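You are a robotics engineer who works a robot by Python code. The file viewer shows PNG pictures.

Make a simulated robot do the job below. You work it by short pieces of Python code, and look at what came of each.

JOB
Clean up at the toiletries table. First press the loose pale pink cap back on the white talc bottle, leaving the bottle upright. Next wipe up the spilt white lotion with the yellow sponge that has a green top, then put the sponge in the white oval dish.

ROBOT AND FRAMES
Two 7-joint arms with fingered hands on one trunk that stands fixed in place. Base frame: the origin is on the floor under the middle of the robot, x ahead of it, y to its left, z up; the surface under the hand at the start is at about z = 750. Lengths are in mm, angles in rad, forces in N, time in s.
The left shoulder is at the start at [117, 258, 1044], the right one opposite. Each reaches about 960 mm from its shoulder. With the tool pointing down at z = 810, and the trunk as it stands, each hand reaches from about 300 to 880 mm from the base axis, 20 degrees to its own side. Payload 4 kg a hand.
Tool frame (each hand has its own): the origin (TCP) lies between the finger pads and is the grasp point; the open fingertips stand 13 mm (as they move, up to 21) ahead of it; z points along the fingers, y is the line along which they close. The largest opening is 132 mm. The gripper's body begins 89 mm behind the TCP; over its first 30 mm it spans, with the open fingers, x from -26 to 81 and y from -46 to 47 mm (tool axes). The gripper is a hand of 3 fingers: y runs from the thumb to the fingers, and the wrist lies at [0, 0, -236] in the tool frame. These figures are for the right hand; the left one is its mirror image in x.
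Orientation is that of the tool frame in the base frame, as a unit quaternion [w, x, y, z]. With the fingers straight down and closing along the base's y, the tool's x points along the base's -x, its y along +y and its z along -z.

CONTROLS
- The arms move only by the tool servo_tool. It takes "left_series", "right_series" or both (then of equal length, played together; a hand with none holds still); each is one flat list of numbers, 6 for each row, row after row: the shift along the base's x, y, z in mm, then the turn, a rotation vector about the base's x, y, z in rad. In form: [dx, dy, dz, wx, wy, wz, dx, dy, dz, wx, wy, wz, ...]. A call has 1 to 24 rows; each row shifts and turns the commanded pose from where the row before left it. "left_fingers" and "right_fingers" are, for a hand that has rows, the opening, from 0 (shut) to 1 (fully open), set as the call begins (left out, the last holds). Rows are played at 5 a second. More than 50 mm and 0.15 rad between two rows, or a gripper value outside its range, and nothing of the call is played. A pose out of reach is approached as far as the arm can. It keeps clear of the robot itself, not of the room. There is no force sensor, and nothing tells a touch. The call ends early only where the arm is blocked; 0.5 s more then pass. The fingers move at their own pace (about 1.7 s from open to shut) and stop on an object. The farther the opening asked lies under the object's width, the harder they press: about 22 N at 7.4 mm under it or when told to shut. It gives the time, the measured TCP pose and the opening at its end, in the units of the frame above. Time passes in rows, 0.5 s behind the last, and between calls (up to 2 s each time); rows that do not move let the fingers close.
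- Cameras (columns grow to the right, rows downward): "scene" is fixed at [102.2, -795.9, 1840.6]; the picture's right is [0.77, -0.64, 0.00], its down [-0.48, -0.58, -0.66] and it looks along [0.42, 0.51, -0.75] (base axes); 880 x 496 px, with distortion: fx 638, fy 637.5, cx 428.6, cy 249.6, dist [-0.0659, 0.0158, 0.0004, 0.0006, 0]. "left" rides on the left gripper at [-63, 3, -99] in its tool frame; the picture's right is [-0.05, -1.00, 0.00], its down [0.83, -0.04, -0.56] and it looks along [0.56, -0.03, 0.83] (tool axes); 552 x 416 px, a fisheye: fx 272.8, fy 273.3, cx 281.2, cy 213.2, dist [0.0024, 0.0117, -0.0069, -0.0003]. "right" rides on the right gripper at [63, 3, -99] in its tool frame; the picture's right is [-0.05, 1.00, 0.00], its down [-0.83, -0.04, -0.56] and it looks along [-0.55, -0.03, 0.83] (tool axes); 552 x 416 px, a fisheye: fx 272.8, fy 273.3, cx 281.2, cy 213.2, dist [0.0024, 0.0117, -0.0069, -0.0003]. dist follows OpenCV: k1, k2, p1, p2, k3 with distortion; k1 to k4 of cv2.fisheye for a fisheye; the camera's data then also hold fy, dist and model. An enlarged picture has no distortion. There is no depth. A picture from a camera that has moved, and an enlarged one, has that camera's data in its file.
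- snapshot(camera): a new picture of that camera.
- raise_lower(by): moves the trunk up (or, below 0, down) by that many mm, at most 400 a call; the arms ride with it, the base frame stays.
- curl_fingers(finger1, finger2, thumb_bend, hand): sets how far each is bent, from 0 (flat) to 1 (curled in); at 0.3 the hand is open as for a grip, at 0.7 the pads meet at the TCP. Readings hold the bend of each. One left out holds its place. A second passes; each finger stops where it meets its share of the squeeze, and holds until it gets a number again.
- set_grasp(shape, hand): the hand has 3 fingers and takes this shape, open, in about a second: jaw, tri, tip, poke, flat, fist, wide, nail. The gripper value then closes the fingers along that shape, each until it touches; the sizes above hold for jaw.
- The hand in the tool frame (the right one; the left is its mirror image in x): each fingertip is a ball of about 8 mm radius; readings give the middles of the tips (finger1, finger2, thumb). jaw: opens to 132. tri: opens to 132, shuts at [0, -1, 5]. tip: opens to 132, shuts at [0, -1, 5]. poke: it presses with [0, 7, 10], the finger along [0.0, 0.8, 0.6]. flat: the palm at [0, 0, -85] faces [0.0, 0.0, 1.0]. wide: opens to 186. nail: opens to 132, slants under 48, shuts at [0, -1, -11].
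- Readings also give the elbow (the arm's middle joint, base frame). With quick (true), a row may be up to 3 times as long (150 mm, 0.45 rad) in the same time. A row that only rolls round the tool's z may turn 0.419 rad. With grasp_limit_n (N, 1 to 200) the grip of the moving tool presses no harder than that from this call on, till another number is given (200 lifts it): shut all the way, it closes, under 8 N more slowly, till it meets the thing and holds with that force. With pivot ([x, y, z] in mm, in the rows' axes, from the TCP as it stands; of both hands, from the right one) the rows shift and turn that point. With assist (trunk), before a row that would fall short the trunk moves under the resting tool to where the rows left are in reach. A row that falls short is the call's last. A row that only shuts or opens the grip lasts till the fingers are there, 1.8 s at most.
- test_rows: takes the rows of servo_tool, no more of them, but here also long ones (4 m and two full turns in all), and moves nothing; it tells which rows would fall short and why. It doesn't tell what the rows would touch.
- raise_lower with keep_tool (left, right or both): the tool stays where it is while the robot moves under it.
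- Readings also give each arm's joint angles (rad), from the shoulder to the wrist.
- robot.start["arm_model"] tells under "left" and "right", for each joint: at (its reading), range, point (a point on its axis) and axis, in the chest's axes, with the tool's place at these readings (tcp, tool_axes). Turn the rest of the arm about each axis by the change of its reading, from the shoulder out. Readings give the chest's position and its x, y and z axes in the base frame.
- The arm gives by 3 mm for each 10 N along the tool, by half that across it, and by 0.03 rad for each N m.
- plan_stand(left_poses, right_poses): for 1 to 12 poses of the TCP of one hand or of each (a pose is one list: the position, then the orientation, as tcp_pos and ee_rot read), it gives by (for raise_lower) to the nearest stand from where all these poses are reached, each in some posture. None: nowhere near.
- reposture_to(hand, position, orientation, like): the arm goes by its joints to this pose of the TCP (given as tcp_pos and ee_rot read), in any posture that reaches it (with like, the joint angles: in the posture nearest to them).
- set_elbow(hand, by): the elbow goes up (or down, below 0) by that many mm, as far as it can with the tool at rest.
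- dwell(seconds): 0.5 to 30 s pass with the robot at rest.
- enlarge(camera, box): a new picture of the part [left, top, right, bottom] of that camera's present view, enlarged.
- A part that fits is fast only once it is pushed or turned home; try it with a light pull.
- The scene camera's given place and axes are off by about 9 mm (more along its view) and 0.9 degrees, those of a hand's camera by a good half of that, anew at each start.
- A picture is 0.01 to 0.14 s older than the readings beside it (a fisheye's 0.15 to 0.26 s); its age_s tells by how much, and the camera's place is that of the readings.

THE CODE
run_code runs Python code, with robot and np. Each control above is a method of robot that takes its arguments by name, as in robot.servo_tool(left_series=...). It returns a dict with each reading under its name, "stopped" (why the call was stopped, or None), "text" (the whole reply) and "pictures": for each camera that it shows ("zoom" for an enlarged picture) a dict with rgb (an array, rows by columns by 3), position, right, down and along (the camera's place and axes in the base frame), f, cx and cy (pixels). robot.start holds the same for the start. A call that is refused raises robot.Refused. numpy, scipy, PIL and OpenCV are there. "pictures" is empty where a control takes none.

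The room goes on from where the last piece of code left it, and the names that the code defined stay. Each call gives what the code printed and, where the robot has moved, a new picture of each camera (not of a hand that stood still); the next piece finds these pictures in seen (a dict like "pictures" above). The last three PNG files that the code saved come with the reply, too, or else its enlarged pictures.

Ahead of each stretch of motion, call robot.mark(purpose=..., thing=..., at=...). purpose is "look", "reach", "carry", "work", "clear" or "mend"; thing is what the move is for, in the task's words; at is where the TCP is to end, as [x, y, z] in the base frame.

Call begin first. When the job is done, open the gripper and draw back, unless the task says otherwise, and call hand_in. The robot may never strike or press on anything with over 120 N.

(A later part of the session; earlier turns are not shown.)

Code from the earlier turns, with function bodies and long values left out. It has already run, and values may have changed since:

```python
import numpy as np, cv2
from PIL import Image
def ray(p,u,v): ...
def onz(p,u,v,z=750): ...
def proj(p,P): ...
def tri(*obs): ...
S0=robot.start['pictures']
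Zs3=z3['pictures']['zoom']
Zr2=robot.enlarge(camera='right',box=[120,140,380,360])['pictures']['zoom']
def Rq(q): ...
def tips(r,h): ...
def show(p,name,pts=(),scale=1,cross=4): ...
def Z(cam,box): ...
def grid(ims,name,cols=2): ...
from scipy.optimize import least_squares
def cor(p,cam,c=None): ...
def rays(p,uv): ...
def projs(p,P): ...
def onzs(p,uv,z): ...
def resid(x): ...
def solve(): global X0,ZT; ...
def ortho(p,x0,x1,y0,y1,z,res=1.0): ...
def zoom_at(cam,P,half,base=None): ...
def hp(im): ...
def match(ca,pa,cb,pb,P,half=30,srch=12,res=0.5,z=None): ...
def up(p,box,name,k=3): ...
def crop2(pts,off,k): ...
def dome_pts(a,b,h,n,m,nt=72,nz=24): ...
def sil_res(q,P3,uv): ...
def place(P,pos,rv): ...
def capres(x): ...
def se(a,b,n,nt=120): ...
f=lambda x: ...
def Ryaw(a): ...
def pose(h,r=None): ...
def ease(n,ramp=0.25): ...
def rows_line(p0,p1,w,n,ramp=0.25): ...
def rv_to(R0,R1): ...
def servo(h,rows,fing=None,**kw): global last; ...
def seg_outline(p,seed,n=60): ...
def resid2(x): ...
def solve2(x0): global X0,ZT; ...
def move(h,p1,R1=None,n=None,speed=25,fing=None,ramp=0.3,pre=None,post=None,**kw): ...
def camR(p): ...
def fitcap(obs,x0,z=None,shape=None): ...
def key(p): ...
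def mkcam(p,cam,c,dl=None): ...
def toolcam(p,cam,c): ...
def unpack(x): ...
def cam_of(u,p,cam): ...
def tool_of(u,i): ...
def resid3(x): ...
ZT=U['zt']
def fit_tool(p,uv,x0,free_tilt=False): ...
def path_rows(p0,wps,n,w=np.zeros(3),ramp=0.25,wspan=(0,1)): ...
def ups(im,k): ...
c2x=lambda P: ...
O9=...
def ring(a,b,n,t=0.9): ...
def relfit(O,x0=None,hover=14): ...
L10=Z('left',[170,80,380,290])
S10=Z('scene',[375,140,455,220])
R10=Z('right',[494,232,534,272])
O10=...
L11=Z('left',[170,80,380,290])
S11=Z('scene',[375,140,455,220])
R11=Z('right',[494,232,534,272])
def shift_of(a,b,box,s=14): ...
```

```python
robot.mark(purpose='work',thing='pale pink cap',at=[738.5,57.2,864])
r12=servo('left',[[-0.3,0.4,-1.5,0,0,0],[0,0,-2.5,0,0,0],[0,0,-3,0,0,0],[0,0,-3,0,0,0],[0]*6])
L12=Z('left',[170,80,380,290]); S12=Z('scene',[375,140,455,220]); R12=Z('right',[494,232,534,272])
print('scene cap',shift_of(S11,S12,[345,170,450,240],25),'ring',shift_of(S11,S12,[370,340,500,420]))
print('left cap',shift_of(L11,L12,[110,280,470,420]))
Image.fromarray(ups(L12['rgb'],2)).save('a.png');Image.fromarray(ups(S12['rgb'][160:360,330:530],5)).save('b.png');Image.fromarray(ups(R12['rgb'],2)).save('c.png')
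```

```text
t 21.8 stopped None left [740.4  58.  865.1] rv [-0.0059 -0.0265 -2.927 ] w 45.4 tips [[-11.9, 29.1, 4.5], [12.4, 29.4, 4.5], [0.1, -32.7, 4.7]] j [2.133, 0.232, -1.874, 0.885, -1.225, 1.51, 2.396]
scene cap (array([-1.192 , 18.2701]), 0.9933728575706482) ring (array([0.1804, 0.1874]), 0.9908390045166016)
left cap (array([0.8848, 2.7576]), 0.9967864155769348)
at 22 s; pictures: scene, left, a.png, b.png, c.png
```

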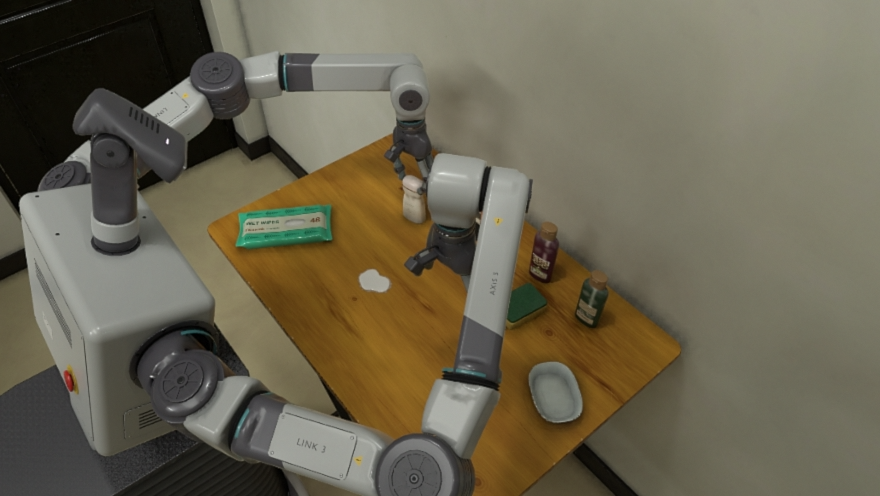

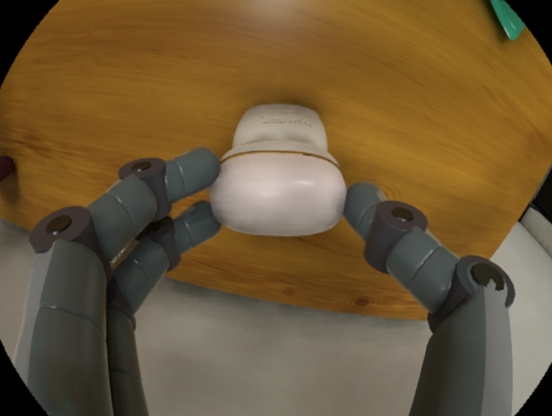

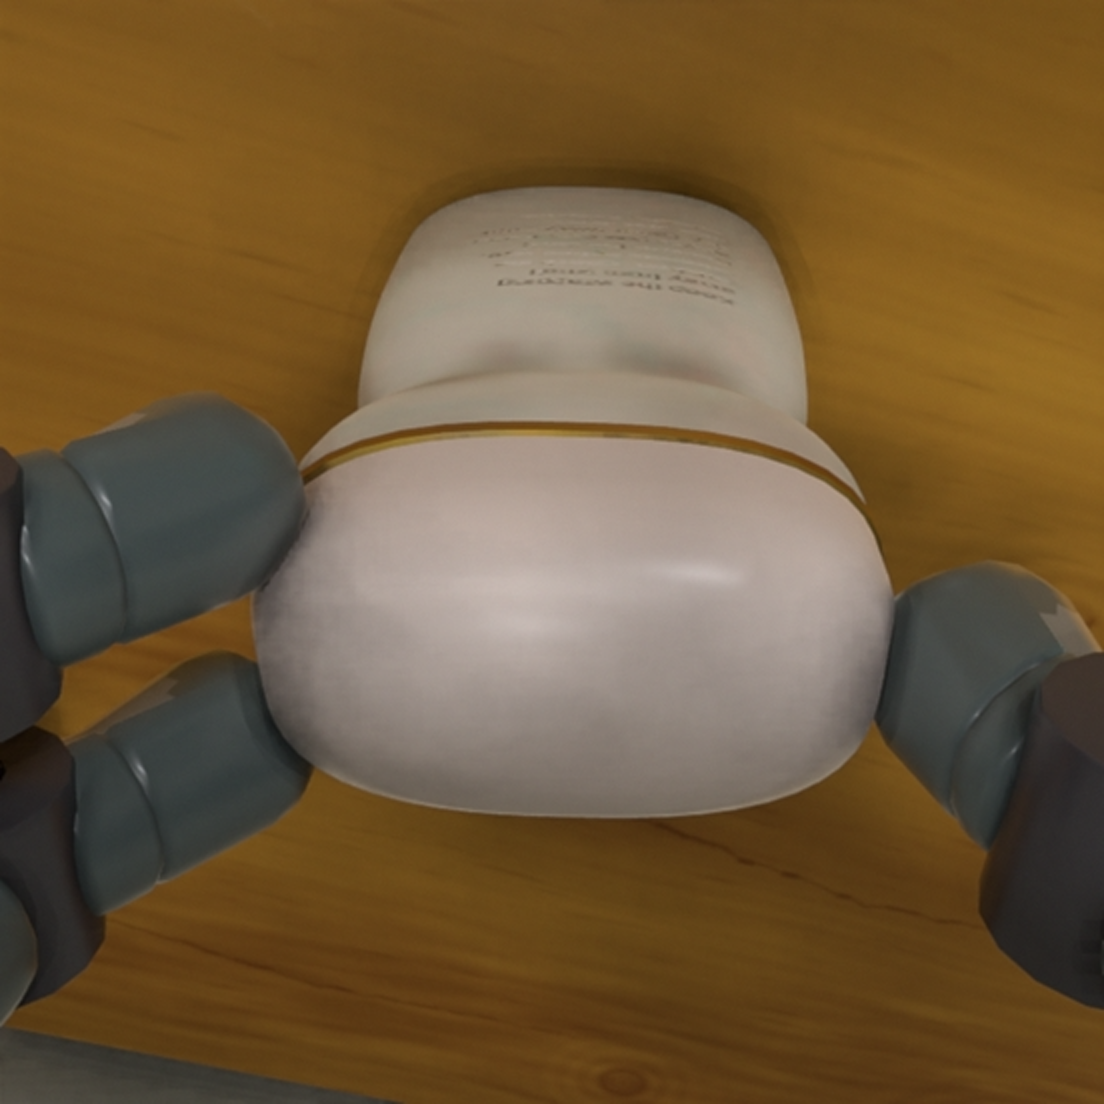

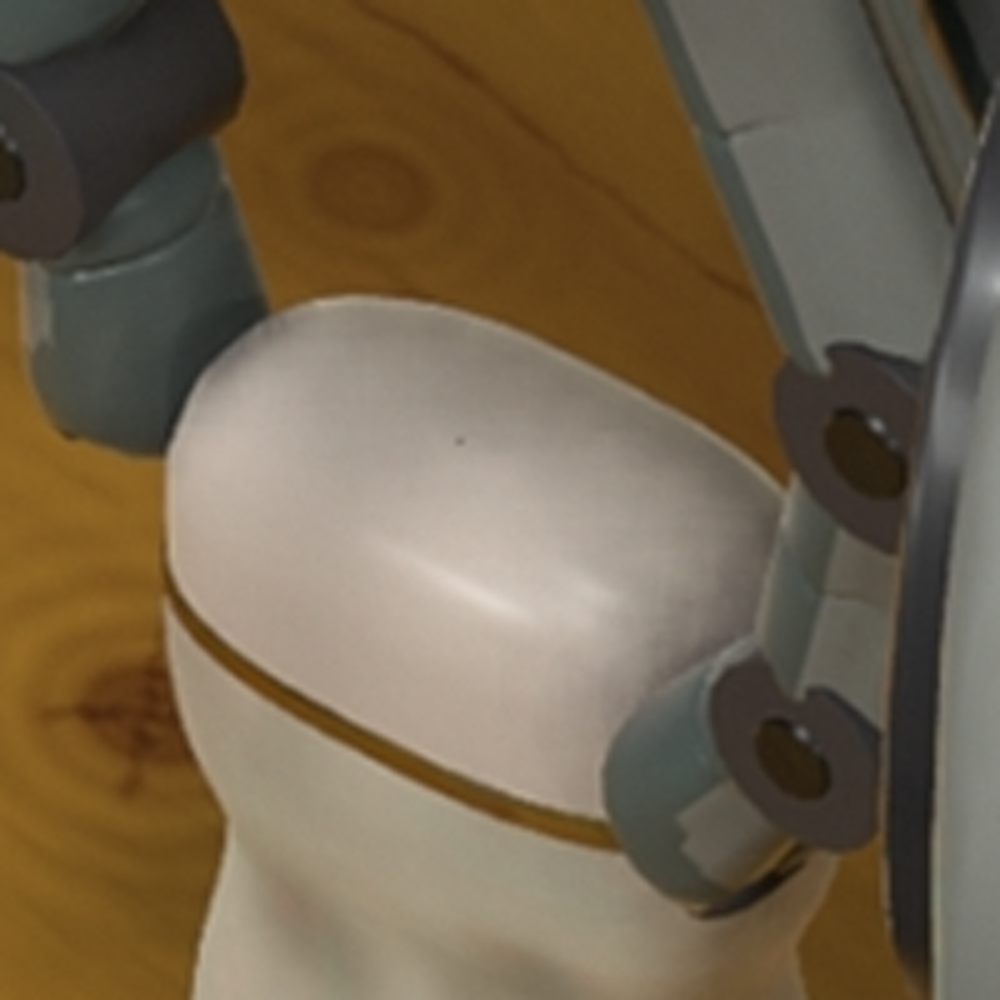

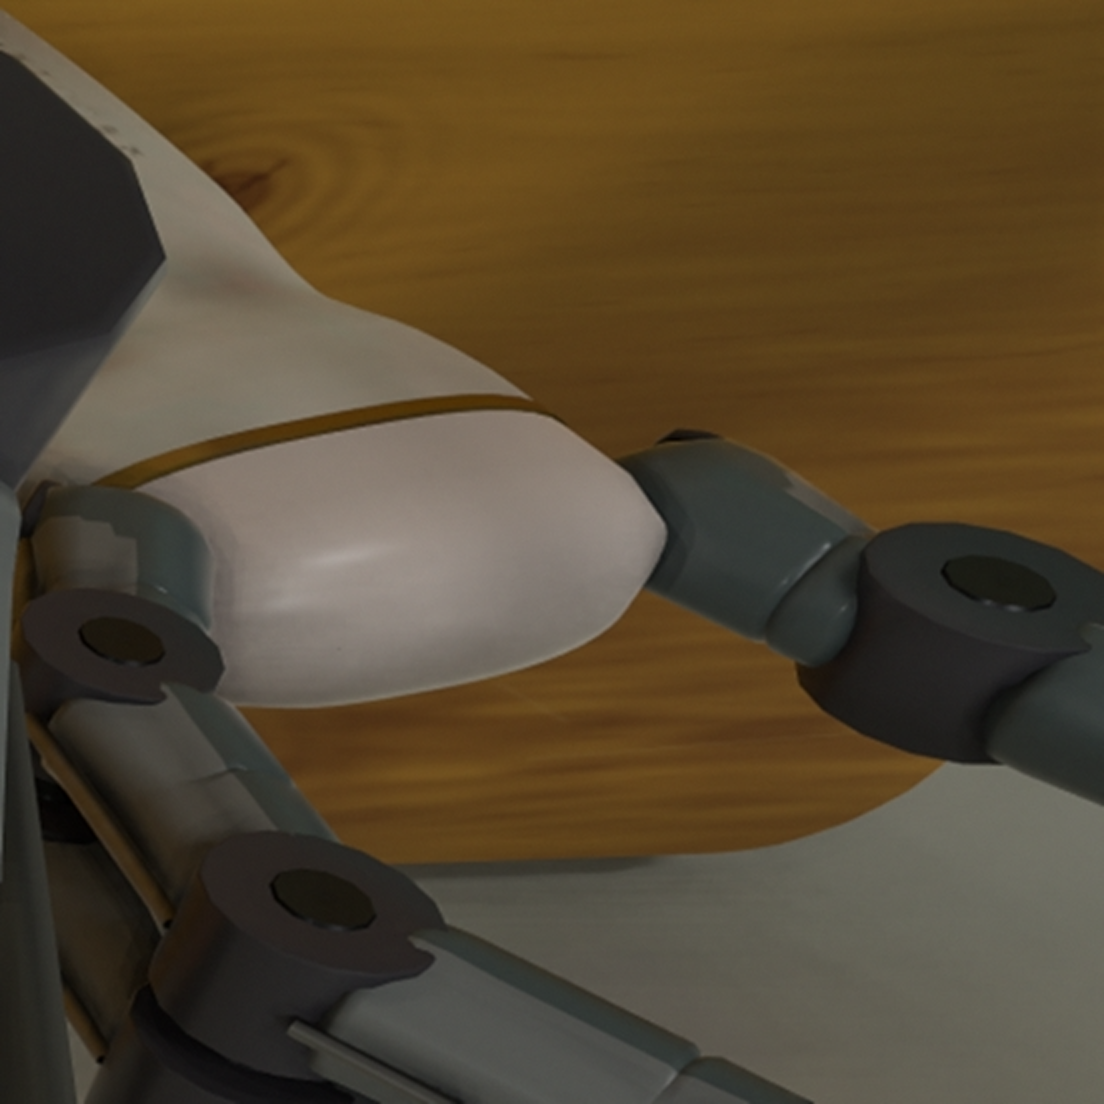

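```python
O12=dict(
 left=(L12,c2x([(305,487),(335,467),(380,450),(450,438),(530,434),(620,438),(700,447),(770,462),(820,484),(857,515),(882,563),(892,603),(886,668),(870,720),(837,760),(790,789),(720,808),(620,818),(520,816),(430,806),(360,788),(315,767),(280,727),(258,655),(253,600)]),c2x([(303,471),(340,449),(390,432),(450,423),(520,421),(600,423),(680,429),(760,443),(815,463),(855,492),(878,530)]),[]),
 scene=(S12,crop2([(166,470),(175,425),(203,372),(260,320),(312,299),(365,294),(445,305),(530,334),(630,384),(720,438),(780,487),(600,819),(530,803),(440,767),(350,721),(260,669),(195,617),(170,570)],(330,160),5),crop2([(162,570),(178,620),(240,682),(330,738),(440,795),(540,835),(615,853)],(330,160),5),[]),
 right=(R12,c2x([(135,489),(200,463),(290,440),(390,419),(470,410),(525,411),(555,419),(618,463),(650,500),(667,537),(645,587),(612,626),(555,657),(470,682),(380,701),(290,708),(240,705)]),c2x([(100,484),(150,460),(250,429),(350,408),(450,395),(520,397)]),[]))
x12=relfit(O12,hover=-7)
a=Z('left',[250,130,310,175]); b=Z('right',[498,238,518,256])
grid([a,b],'a.png')
```

```text
top [738.41   57.533 859.928] sd [0.222 0.29  0.325]
yaw 0.248 sd 0.004
plug [22.862 12.499  2.648] sd [0.098 0.093 0.076]
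ring [27.223 15.02   2.656] sd [0.122 0.133 0.049]
dz 9.189 sd 0.143
cap_offset [ 0.393  0.075 -7.738] sd [0.179 0.136 0.319]
cap_rot [-0.01  -0.026 -0.005] sd [0.008 0.018 0.008]
shape [26.5   14.865 18.482  2.69   3.896] sd [0.098 0.074 0.369 0.036 0.171]
D [[-0.014  0.229  0.153  0.002 -0.    -0.   ]
 [-0.274 -0.367  0.279 -0.    -0.     0.001]
 [ 0.257 -0.125 -0.006 -0.    -0.    -0.   ]
 [-0.256 -0.404  0.103  0.001  0.001  0.001]] sd 
rms 0.7629362698913564 3.1922747510793785
at 22 s; pictures: a.png
```

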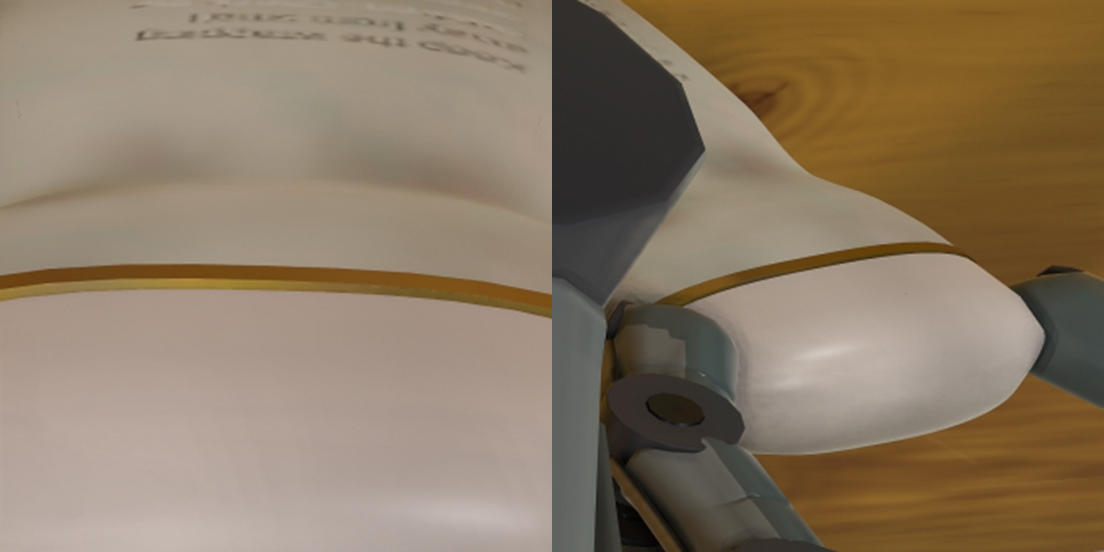

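```python
robot.mark(purpose='work',thing='pale pink cap',at=[738.5,57.2,858])
r13=servo('left',[[0,0,-1,0,0,0],[0,0,-2,0,0,0],[0,0,-2.5,0,0,0],[0,0,-2.5,0,0,0],[0]*6],0.0,grasp_limit_n=22)
L13=Z('left',[170,80,380,290]); S13=Z('scene',[375,140,455,220]); R13=Z('right',[494,232,534,272])
print('scene cap',shift_of(S12,S13,[380,210,440,300],20),'body',shift_of(S12,S13,[370,340,500,420]),'hand',shift_of(S12,S13,[245,20,340,90],18))
print('left cap',shift_of(L12,L13,[160,330,420,430],20))
Image.fromarray(ups(L13['rgb'],2)).save('a.png');Image.fromarray(ups(S13['rgb'][160:360,330:530],5)).save('b.png');Image.fromarray(ups(R13['rgb'],2)).save('c.png')
```

```text
t 22.8 stopped None left [740.   57.  862.8] rv [-0.0029 -0.0324 -2.9331] w 44.3 tips [[-11.9, 28.3, 4.7], [12.0, 27.2, 5.2], [0.2, -32.5, 3.3]] j [2.128, 0.229, -1.874, 0.878, -1.227, 1.504, 2.386]
scene cap (array([3.0949, 0.9081]), 0.9968031048774719) body (array([1.9759, 0.7975]), 0.9976717829704285) hand (array([0.1243, 3.9083]), 0.9889962077140808)
left cap (array([-3.5202,  4.7421]), 0.9966824054718018)
at 23 s; pictures: scene, a.png, b.png, c.png
```

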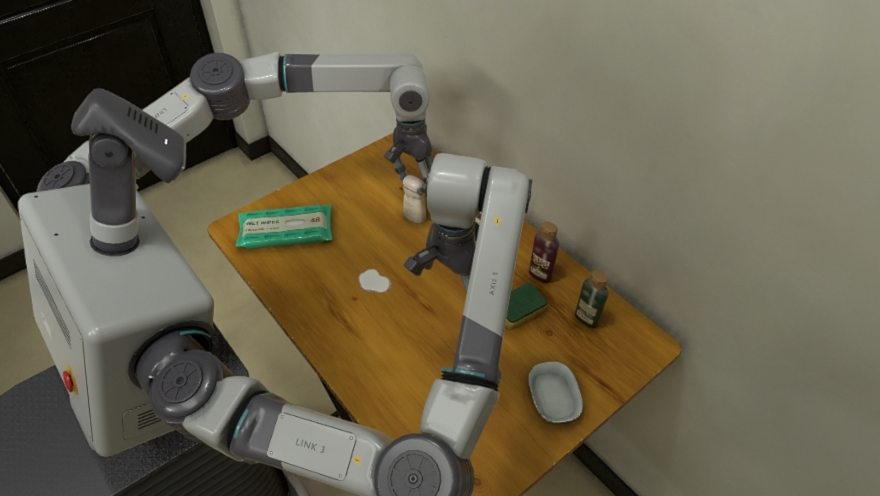

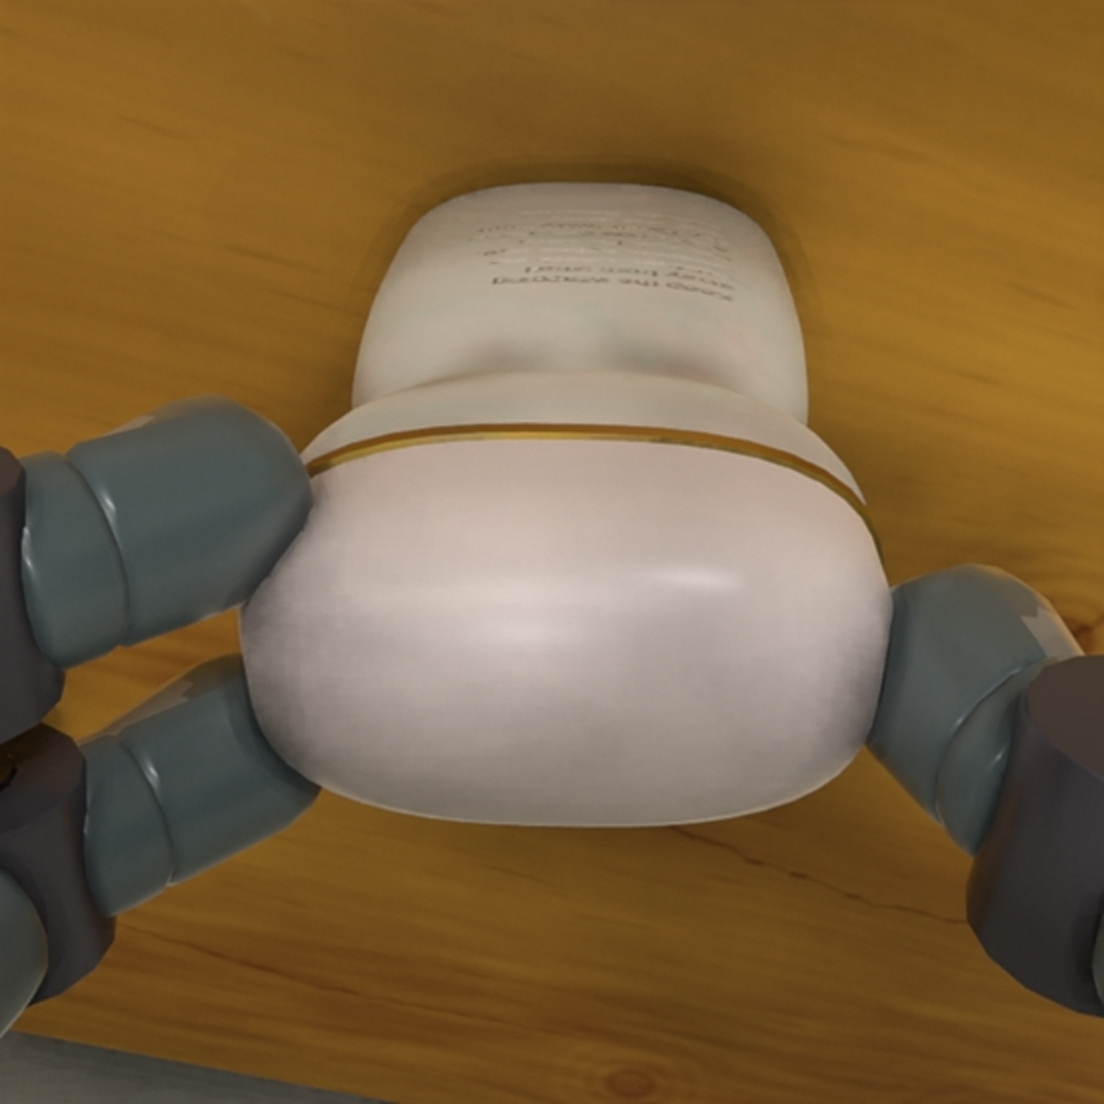

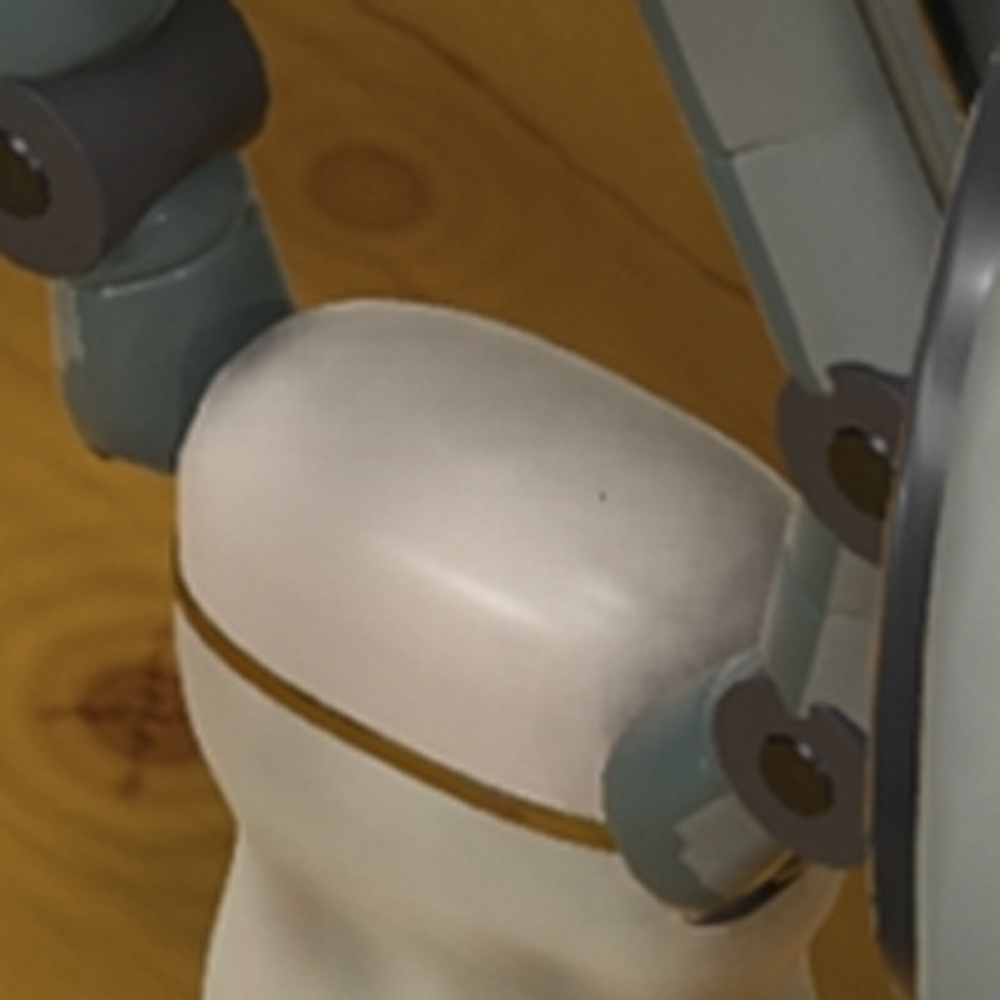

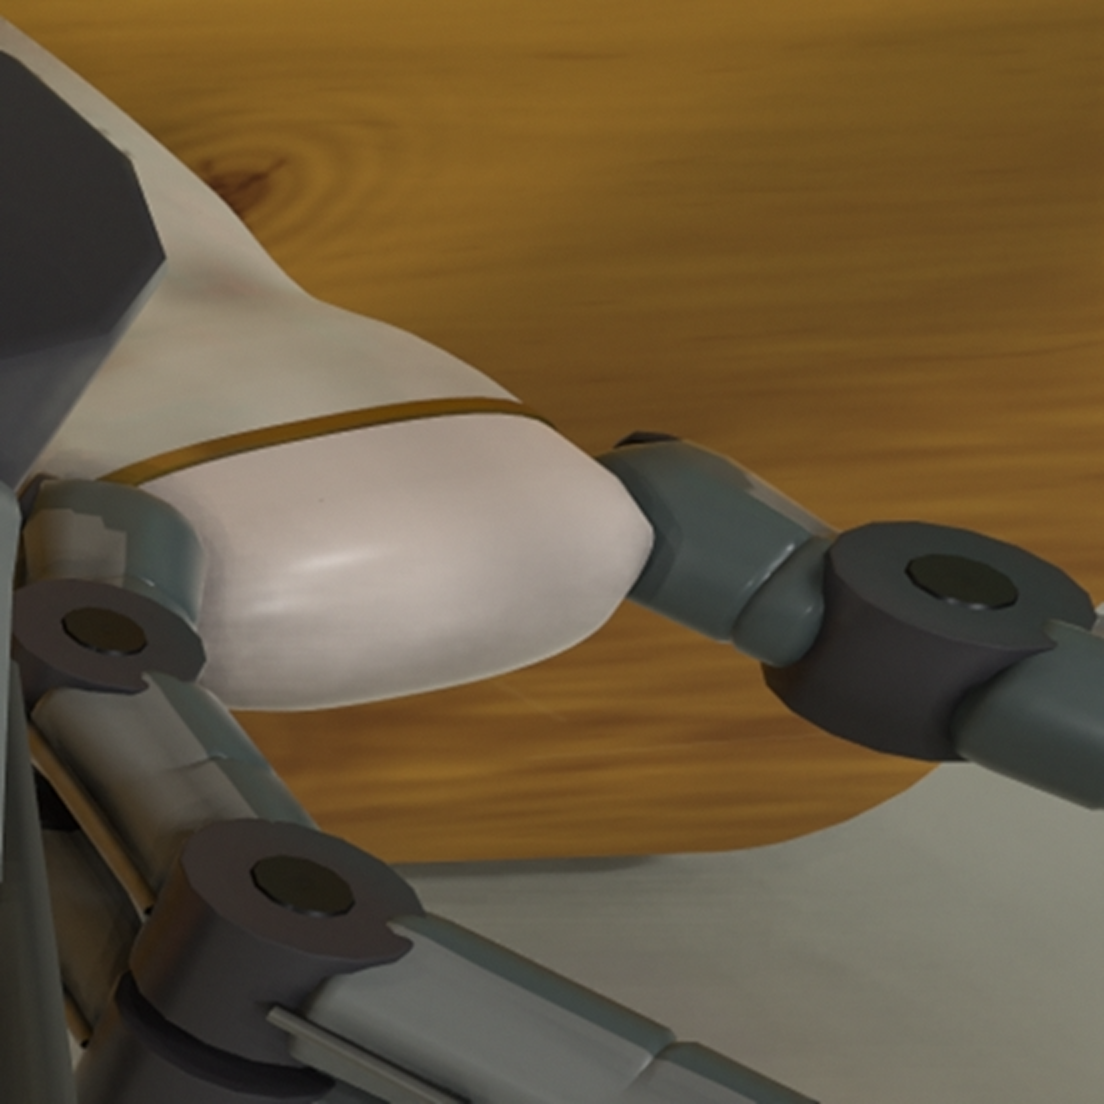

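```python
r14=servo('left',[[0,0,-1.5,0,0,0],[0,0,-1.5,0,0,0]])
S14=Z('scene',[375,140,455,220])
r15=servo('left',[[0,0,4,0,0,0],[0,0,5,0,0,0],[0,0,3.5,0,0,0],[0,0,2.5,0,0,0],[0]*6],0.0,grasp_limit_n=8)
L15=Z('left',[170,80,380,290]); S15=Z('scene',[375,140,455,220]); R15=Z('right',[494,232,534,272])
for S in (S14,S15): print('scene cap',shift_of(S12,S,[380,210,440,300],20),'body',shift_of(S12,S,[370,340,500,420]),'hand',shift_of(S12,S,[245,20,340,90],18))
print('left cap',shift_of(L12,L15,[160,330,420,430],20))
Image.fromarray(ups(L15['rgb'],2)).save('a.png');grid([ups(S['rgb'][160:497,330:530],3) for S in (S12,S15)],'b.png')
```

```text
t 23.6 stopped None left [737.9  57.3 863.4] rv [-0.     -0.0354 -2.9331] w 44.5 tips [[-11.9, 28.3, 4.7], [12.0, 27.2, 5.2], [0.2, -32.5, 3.3]] j [2.126, 0.23, -1.874, 0.881, -1.229, 1.501, 2.388]
t 25.0 stopped None left [739.3  56.3 867.8] rv [-0.0029 -0.0295 -2.9332] w 44.8 tips [[-11.2, 29.0, 4.5], [11.7, 28.9, 5.1], [0.2, -33.0, 4.4]] j [2.138, 0.23, -1.869, 0.885, -1.227, 1.517, 2.391]
scene cap (array([2.1001, 1.254 ]), 0.9962357878684998) body (array([1.7243, 1.4648]), 0.9938914775848389) hand (array([-1.3429,  6.5135]), 0.9817737340927124)
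scene cap (array([ 1.6687, -6.7139]), 0.9969277381896973) body (array([ 0.9379, -4.8439]), 0.9935545325279236) hand (array([ 0.0927, -8.7503]), 0.9845306873321533)
left cap (array([-3.8787, -0.2717]), 0.9964514374732971)
at 25 s; pictures: scene, left, a.png, b.png
```

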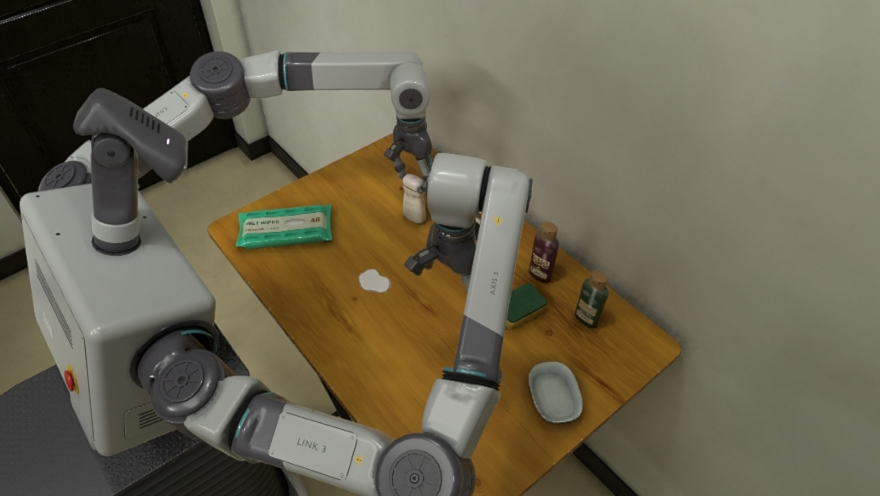

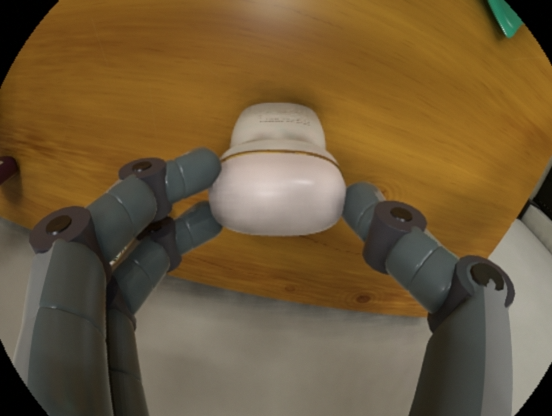

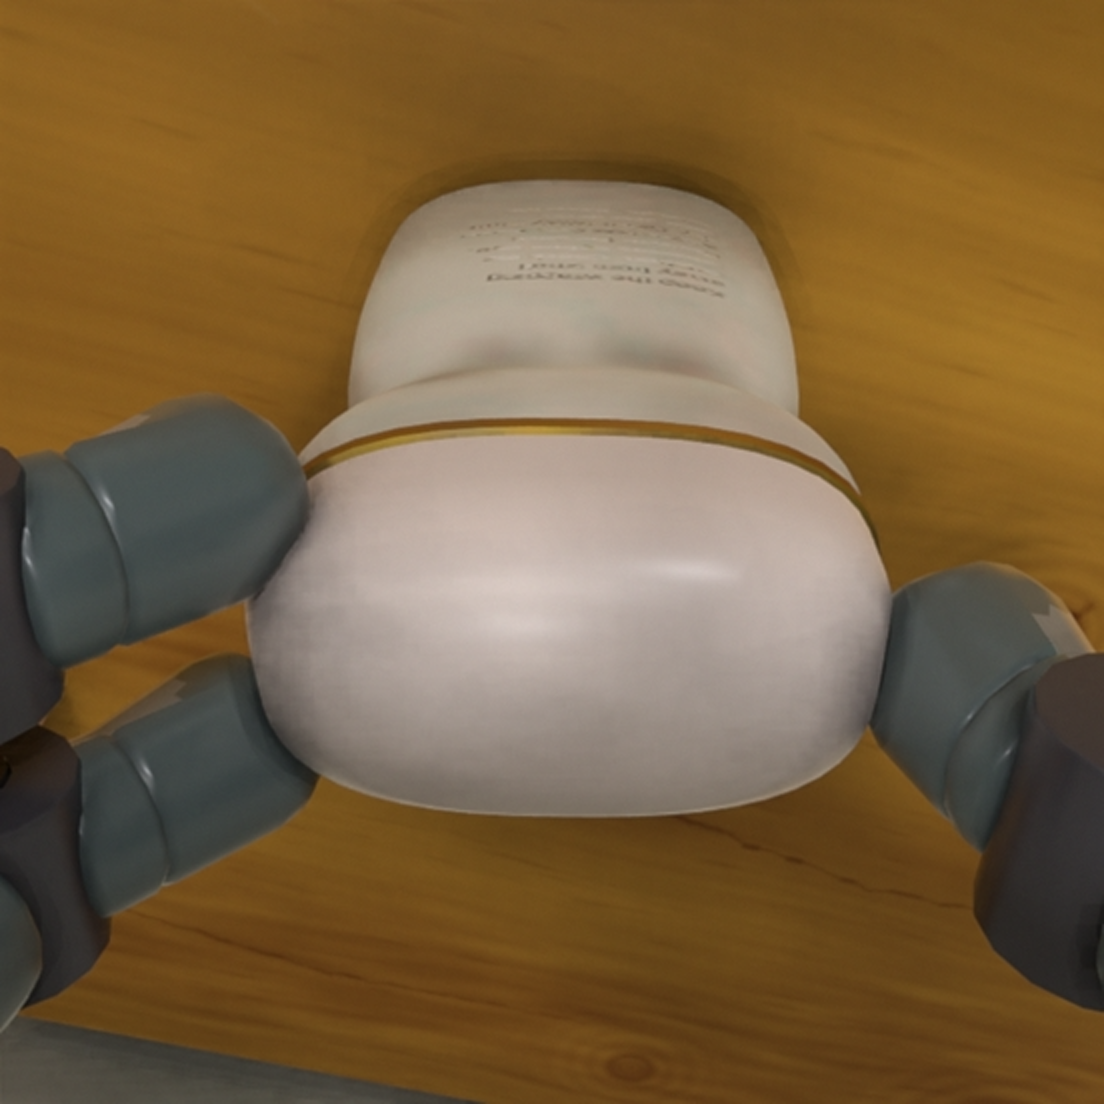

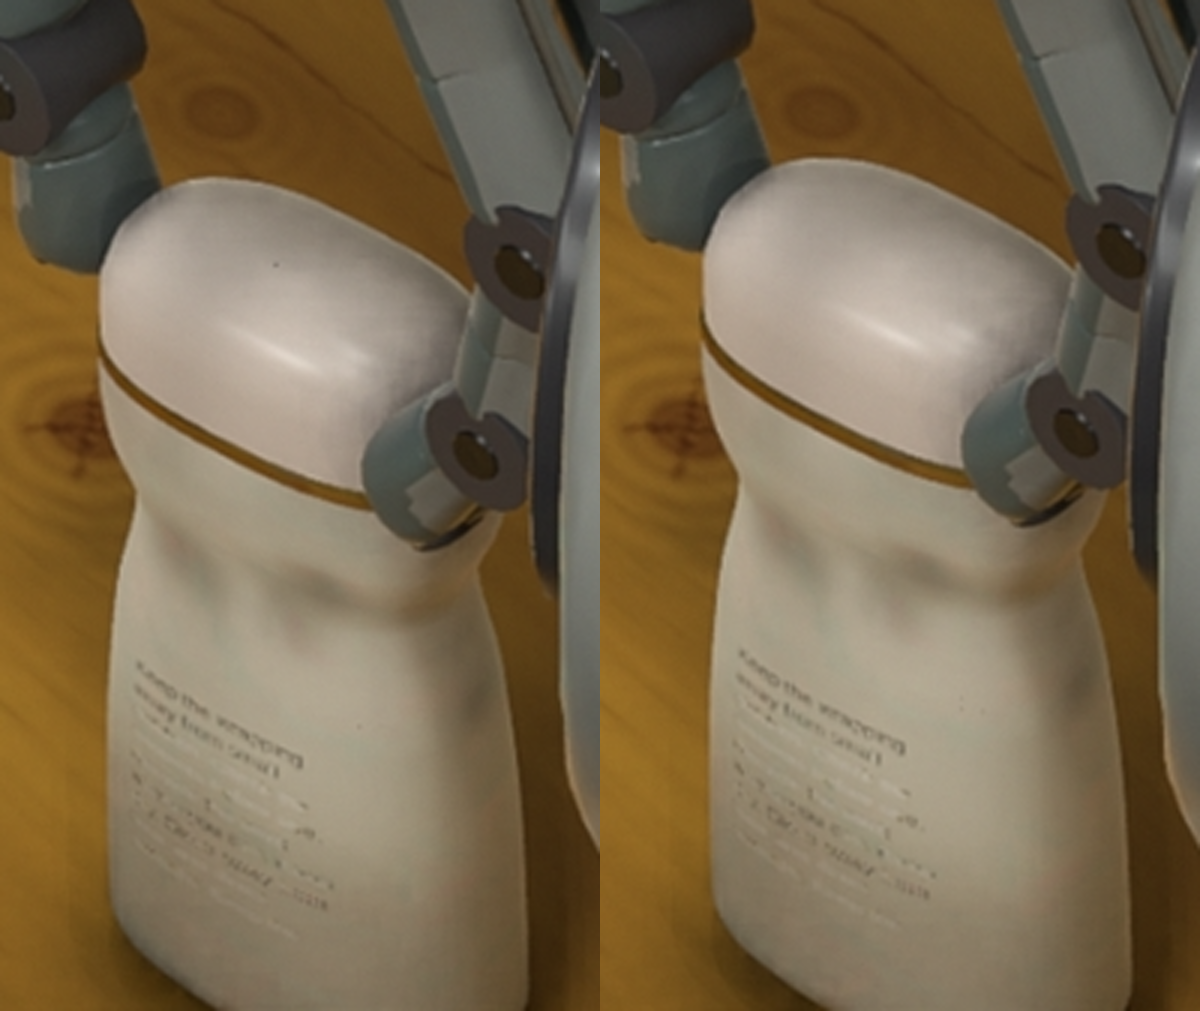

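```python
robot.mark(purpose='carry',thing='white talc bottle',at=[739,56.5,864])
servo('left',[[0,0,-2.5,0,0,0],[0,0,-2.2,0,0,0]])
robot.mark(purpose='clear',thing='white talc bottle',at=[560,230,1010])
p0=pose('left')[0]
rows=path_rows(p0,[p0+[0,0,40],p0+[-22,15,88],(640,150,1000),(560,230,1010)],12,[0,0.0,-0.21],wspan=(0.25,1))
print(rows.round(1))
r16=servo('left',np.r_[np.zeros((2,6)),rows],0.6)
S16=Z('scene',[375,160,455,240]); Image.fromarray(S16['rgb']).save('a.png')
```

```text
t 25.9 stopped None left [739.5  57.2 863.7] rv [-0.0029 -0.0265 -2.9352] w 44.6 tips [[-11.2, 29.0, 4.5], [11.7, 28.9, 5.1], [0.2, -33.0, 4.4]] j [2.133, 0.23, -1.871, 0.887, -1.229, 1.511, 2.391]
[[  0.    0.   15.5   0.    0.   -0. ]
 [  0.    0.   21.7   0.    0.   -0. ]
 [ -7.1   4.6  28.1   0.    0.   -0. ]
 [-16.8  11.9  25.    0.    0.   -0. ]
 [-18.6  17.   17.6   0.    0.   -0. ]
 [-21.7  22.5  14.6   0.    0.   -0. ]
 [-22.9  24.1  10.4   0.    0.   -0. ]
 [-22.3  22.6   5.5   0.    0.   -0. ]
 [-22.6  22.6   4.    0.    0.   -0. ]
 [-20.6  20.6   2.6   0.    0.   -0. ]
 [-15.9  15.9   1.1   0.    0.   -0. ]
 [-10.9  10.9   0.2   0.    0.   -0. ]]
t 30.3 stopped None left [ 560.5  231.5 1010.6] rv [-0.0094 -0.022  -3.1395] w 78.5 tips [[-11.9, 46.8, 6.2], [12.2, 46.6, 4.7], [-0.6, -49.4, 4.0]] j [2.45, 0.92, -1.756, 1.672, -1.206, 1.777, 2.335]
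at 30 s; pictures: scene, left, a.png
```

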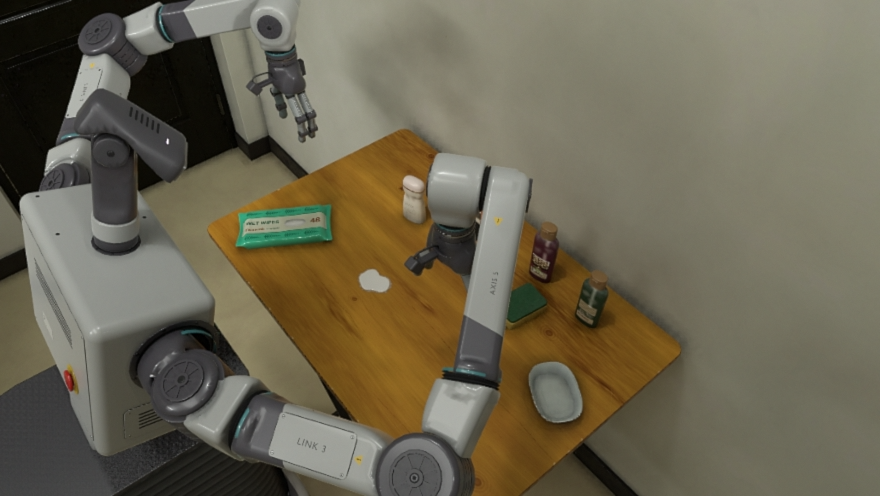

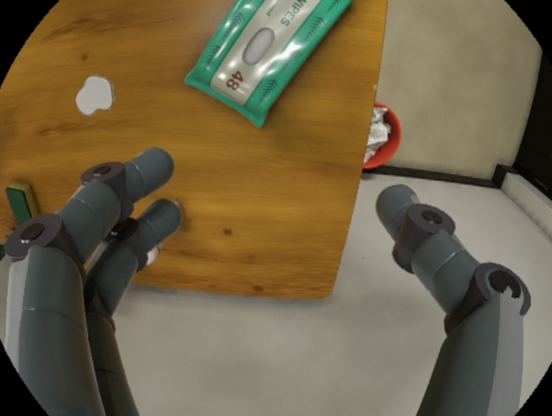

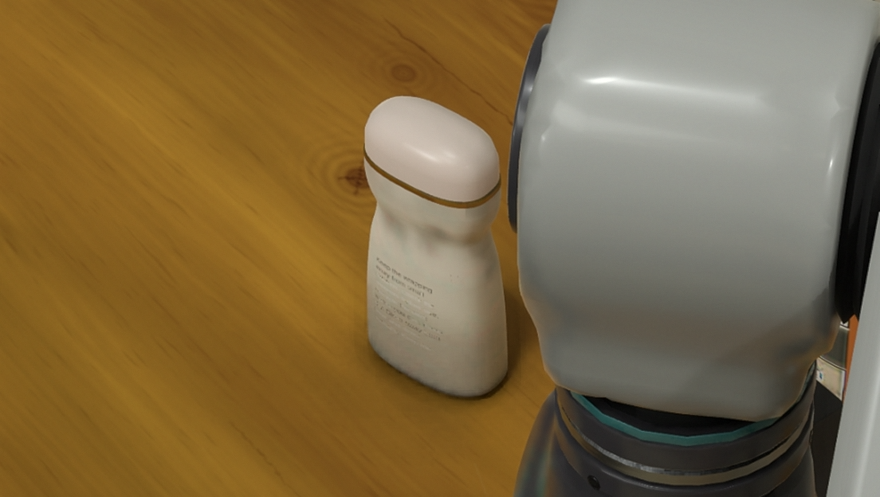

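```python
Rs=Z('right',[262,190,348,276]); Rd=Z('right',[130,145,228,243]); Ss=Z('scene',[480,268,580,340]); Sd=Z('scene',[510,350,600,435]); Ls=Z('left',[0,170,60,240])
grid([Rs,Rd],'a.png'); Image.fromarray(Ss['rgb']).save('b.png'); Image.fromarray(Sd['rgb']).save('c.png')
print(Rs['position'],S0['right']['position'])
```

```text
[ 463.6 -316.5 1109.7] [ 463.5 -318.1 1110.4]
at 30 s; pictures: a.png, b.png, c.png
```

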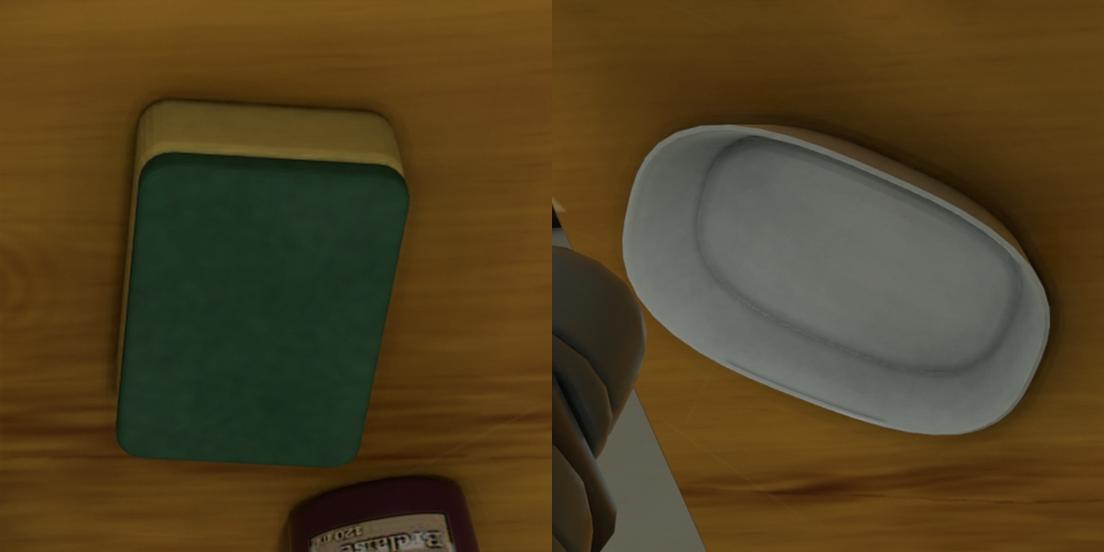

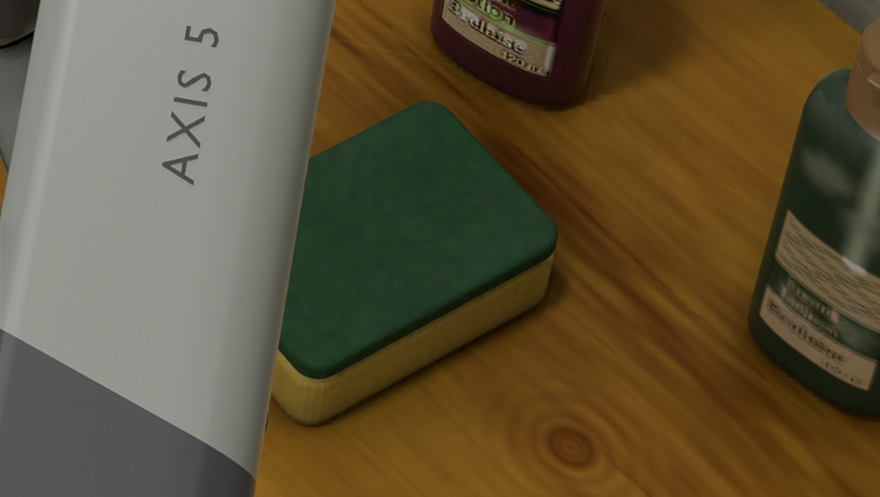

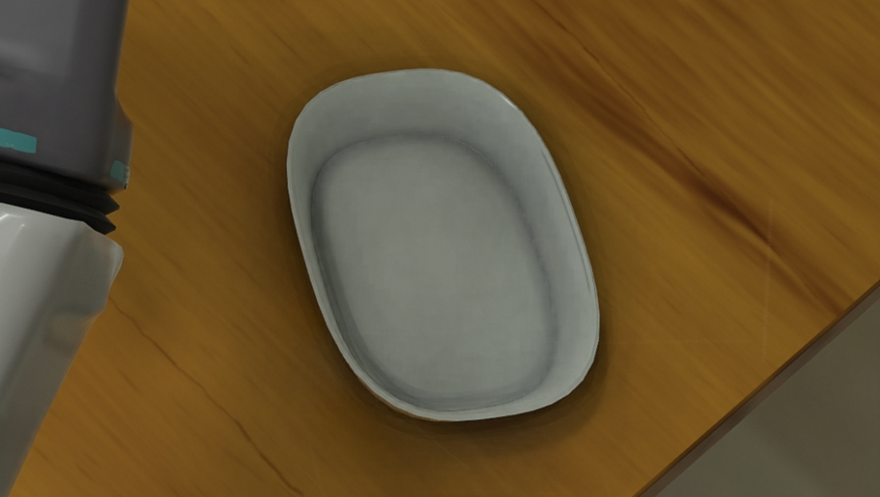

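```python
def rrect(L,W,r):
    t=np.linspace(0,np.pi/2,7); P=[]
    for k,(sx,sy) in enumerate([(1,1),(-1,1),(-1,-1),(1,-1)]):
        a=t+k*np.pi/2; P+=list(np.c_[sx*(L/2-r)+r*np.cos(a),sy*(W/2-r)+r*np.sin(a),0*a])
    return np.array(P)
def boxp(L,W,H,r):
    return np.r_[rrect(L-2,W-2,r),rrect(L,W,r)+[0,0,2],rrect(L,W,r)+[0,0,H-2],rrect(L-3,W-3,r)+[0,0,H]]
qS=cor(Ss,'scene');qR=cor(Rs,'right')
print('knot',onzs(qS,[(570,447)],ZT))
sp_s=[(310,157),(360,131),(415,103),(440,102),(500,165),(553,222),(557,242),(548,290),(535,304),(430,364),(320,424),(300,423),(272,398)]
sp_r=[(160,99),(260,104),(365,111),(390,122),(409,190),(388,310),(360,450),(340,467),(240,463),(140,458),(117,438),(120,330),(135,140),(141,112)]
f=lambda x: np.r_[sil_res(qS,place(boxp(*x[3:7]),[x[0],x[1],ZT],[0,0,x[2]]),sp_s),sil_res(qR,place(boxp(*x[3:7]),[x[0]+x[7],x[1]+x[8],ZT],[0,0,x[2]]),sp_r),x[7:9]*0.15]
s=least_squares(f,[740,-295,0,95,65,30,8,0,0]); SP=s.x; print('sponge',SP,np.abs(s.fun).max())
qS=cor(Sd,'scene');qR=cor(Rd,'right')
d_s=[(287,160),(297,118),(330,87),(380,72),(430,68),(480,82),(520,112),(555,165),(585,245),(599,310),(595,355),(570,393),(520,413),(460,421),(415,415),(375,390),(340,340),(305,255)]
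d_r=np.array([(623,240),(632,190),(660,145),(700,126),(750,126),(830,150),(920,188),(990,228),(1035,270),(1050,315),(1035,375),(1005,418),(960,434),(900,431),(820,405),(730,370),(660,325),(632,285)])-[552,0]
f=lambda x: np.r_[sil_res(qS,place(se(*x[4:7]),x[:3],[0,0,x[3]]),d_s),sil_res(qR,place(se(*x[4:7]),x[:3]+np.r_[SP[7:9],0],[0,0,x[3]]),d_r)]
s=least_squares(f,[650,-470,775,-0.4,65,48,2.8]); DI=s.x; print('dish rim',DI,np.abs(s.fun).max())
b_s=[(313,205),(325,165),(360,138),(410,131),(460,143),(500,180),(535,255),(553,330),(545,378),(505,403),(440,411),(395,395),(355,345),(325,270)]
f=lambda x: sil_res(qS,place(se(*x[1:4]),[DI[0],DI[1],x[0]],[0,0,DI[3]]),b_s)
s=least_squares(f,[755,55,38,2.8]); print('dish floor',s.x,np.abs(s.fun).max())
q=cor(Ss,'scene'); print('purple base',onzs(q,[(433,35),(470,78),(520,100),(560,107),(587,92)],ZT).round(0)); print('green base',onzs(q,[(748,325),(790,378),(860,413)],ZT).round(0))
print('purple top',tri((cor(S0['scene'],'scene'),549,229),(cor(Zr2,'right'),450,430)),'green top',tri((cor(Zs3,'scene'),546,45),(cor(Zr2,'right'),274,413)))
Sp=Z('scene',[340,250,410,310]); q=cor(Sp,'scene'); o=ortho(q,490,610,-110,20,ZT,0.25); Image.fromarray(o).save('a.png')
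m=(o[...,2].astype(float)/(o[...,0]+1.)>0.55); ii,jj=np.nonzero(m); X=610-ii*.25;Y=20-jj*.25; print('spill',X.min(),X.max(),Y.min(),Y.max(),X.mean(),Y.mean())
```

```text
knot [[ 747.2014 -373.2557  750.7682]]
sponge [ 739.8224 -294.4087   -0.1194   95.1454   65.0812   31.95      6.9121    0.0373    0.1965] 0.40937188027045096
dish rim [ 648.9973 -480.4028  774.1099   -0.5193   62.6059   44.8167    2.7904] 0.9779869188341169
dish floor [754.6532  50.294   34.2904   2.7496] 0.7476866627386007
purple base [[ 828. -236.  751.]
 [ 824. -256.  751.]
 [ 830. -272.  751.]
 [ 838. -282.  751.]
 [ 849. -283.  751.]]
green base [[ 821. -376.  751.]
 [ 816. -397.  751.]
 [ 823. -419.  751.]]
purple top (array([ 834. , -259.1,  908.2]), [1.8, 1.8]) green top (array([ 829. , -399.4,  893.8]), [0.5, 0.5])
spill 518.0 580.5 -81.25 -3.25 550.6053005293152 -40.39070655281164
at 30 s; pictures: a.png
```

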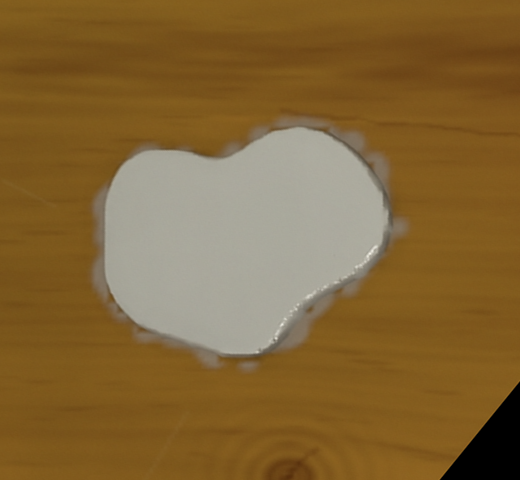

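```python
p0,R0=pose('right'); print(p0)
G=np.array([739.8,-294.4,775.8]); RG=Ryaw(-0.119)
w=rv_to(R0,RG)
rows=path_rows(p0,[(640,-306,945),(722,-296.5,865),(739.5,-294.4,815),G],14,w,ramp=0.3,wspan=(0,0.7))
test=np.r_[rows.sum(0),[-190,170,30,0,0,0.119],[0,0,-30,0,0,0],[0,160,0,0,0,0],[0,0,60,0,0,0],[99,-516,0,0,0,1.05],[0,0,-50,0,0,0]]
t=robot.test_rows(right_series=list(map(float,test)))['text']; print(t); print(rows.round(1))
if t.startswith('every row is in reach'):
    robot.mark(purpose='reach',thing='yellow sponge with a green top',at=G.tolist())
    r17=servo('right',np.r_[rows,np.zeros((1,6))],0.69)
    R17=Z('right',[110,60,440,390]); Image.fromarray(R17['rgb']).save('a.png')
    S17=Z('scene',[470,250,580,345]); Image.fromarray(S17['rgb']).save('b.png')
```

```text
[ 525.3 -319.9 1009.9]
every row is in reach
right fingertips at the last pose, as now bent (base frame): [[577.0, -454.0, 783.0], [589.0, -433.0, 783.0], [712.0, -518.0, 784.0]]
[[ 12.1   1.5  -5.   -0.   -0.   -0. ]
 [ 16.2   2.   -7.4  -0.   -0.   -0. ]
 [ 19.9   2.4 -10.1  -0.   -0.   -0. ]
 [ 23.3   2.8 -13.3  -0.   -0.   -0. ]
 [ 25.    3.  -16.1  -0.   -0.   -0. ]
 [ 23.9   2.8 -17.2  -0.   -0.   -0. ]
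 [ 24.4   2.8 -18.8  -0.   -0.   -0. ]
 [ 23.4   2.7 -20.6  -0.   -0.   -0. ]
 [ 19.8   2.3 -22.5  -0.   -0.   -0. ]
 [ 14.4   1.7 -24.9  -0.   -0.   -0. ]
 [ 10.    1.2 -25.8  -0.   -0.   -0. ]
 [  1.9   0.2 -21.8  -0.   -0.   -0. ]
 [  0.2   0.  -17.5  -0.   -0.   -0. ]
 [  0.    0.  -13.1  -0.   -0.   -0. ]]
t 34.5 stopped None right [ 738.3 -294.8  777.8] rv [-0.002  -0.004  -0.1201] w 89.9 tips [[12.0, 54.0, 5.2], [-11.9, 54.2, 5.2], [0.0, -54.9, 3.7]] j [1.845, 0.719, -1.517, 1.086, -1.627, 1.552, 2.053]
at 34 s; pictures: scene, right, a.png, b.png
```

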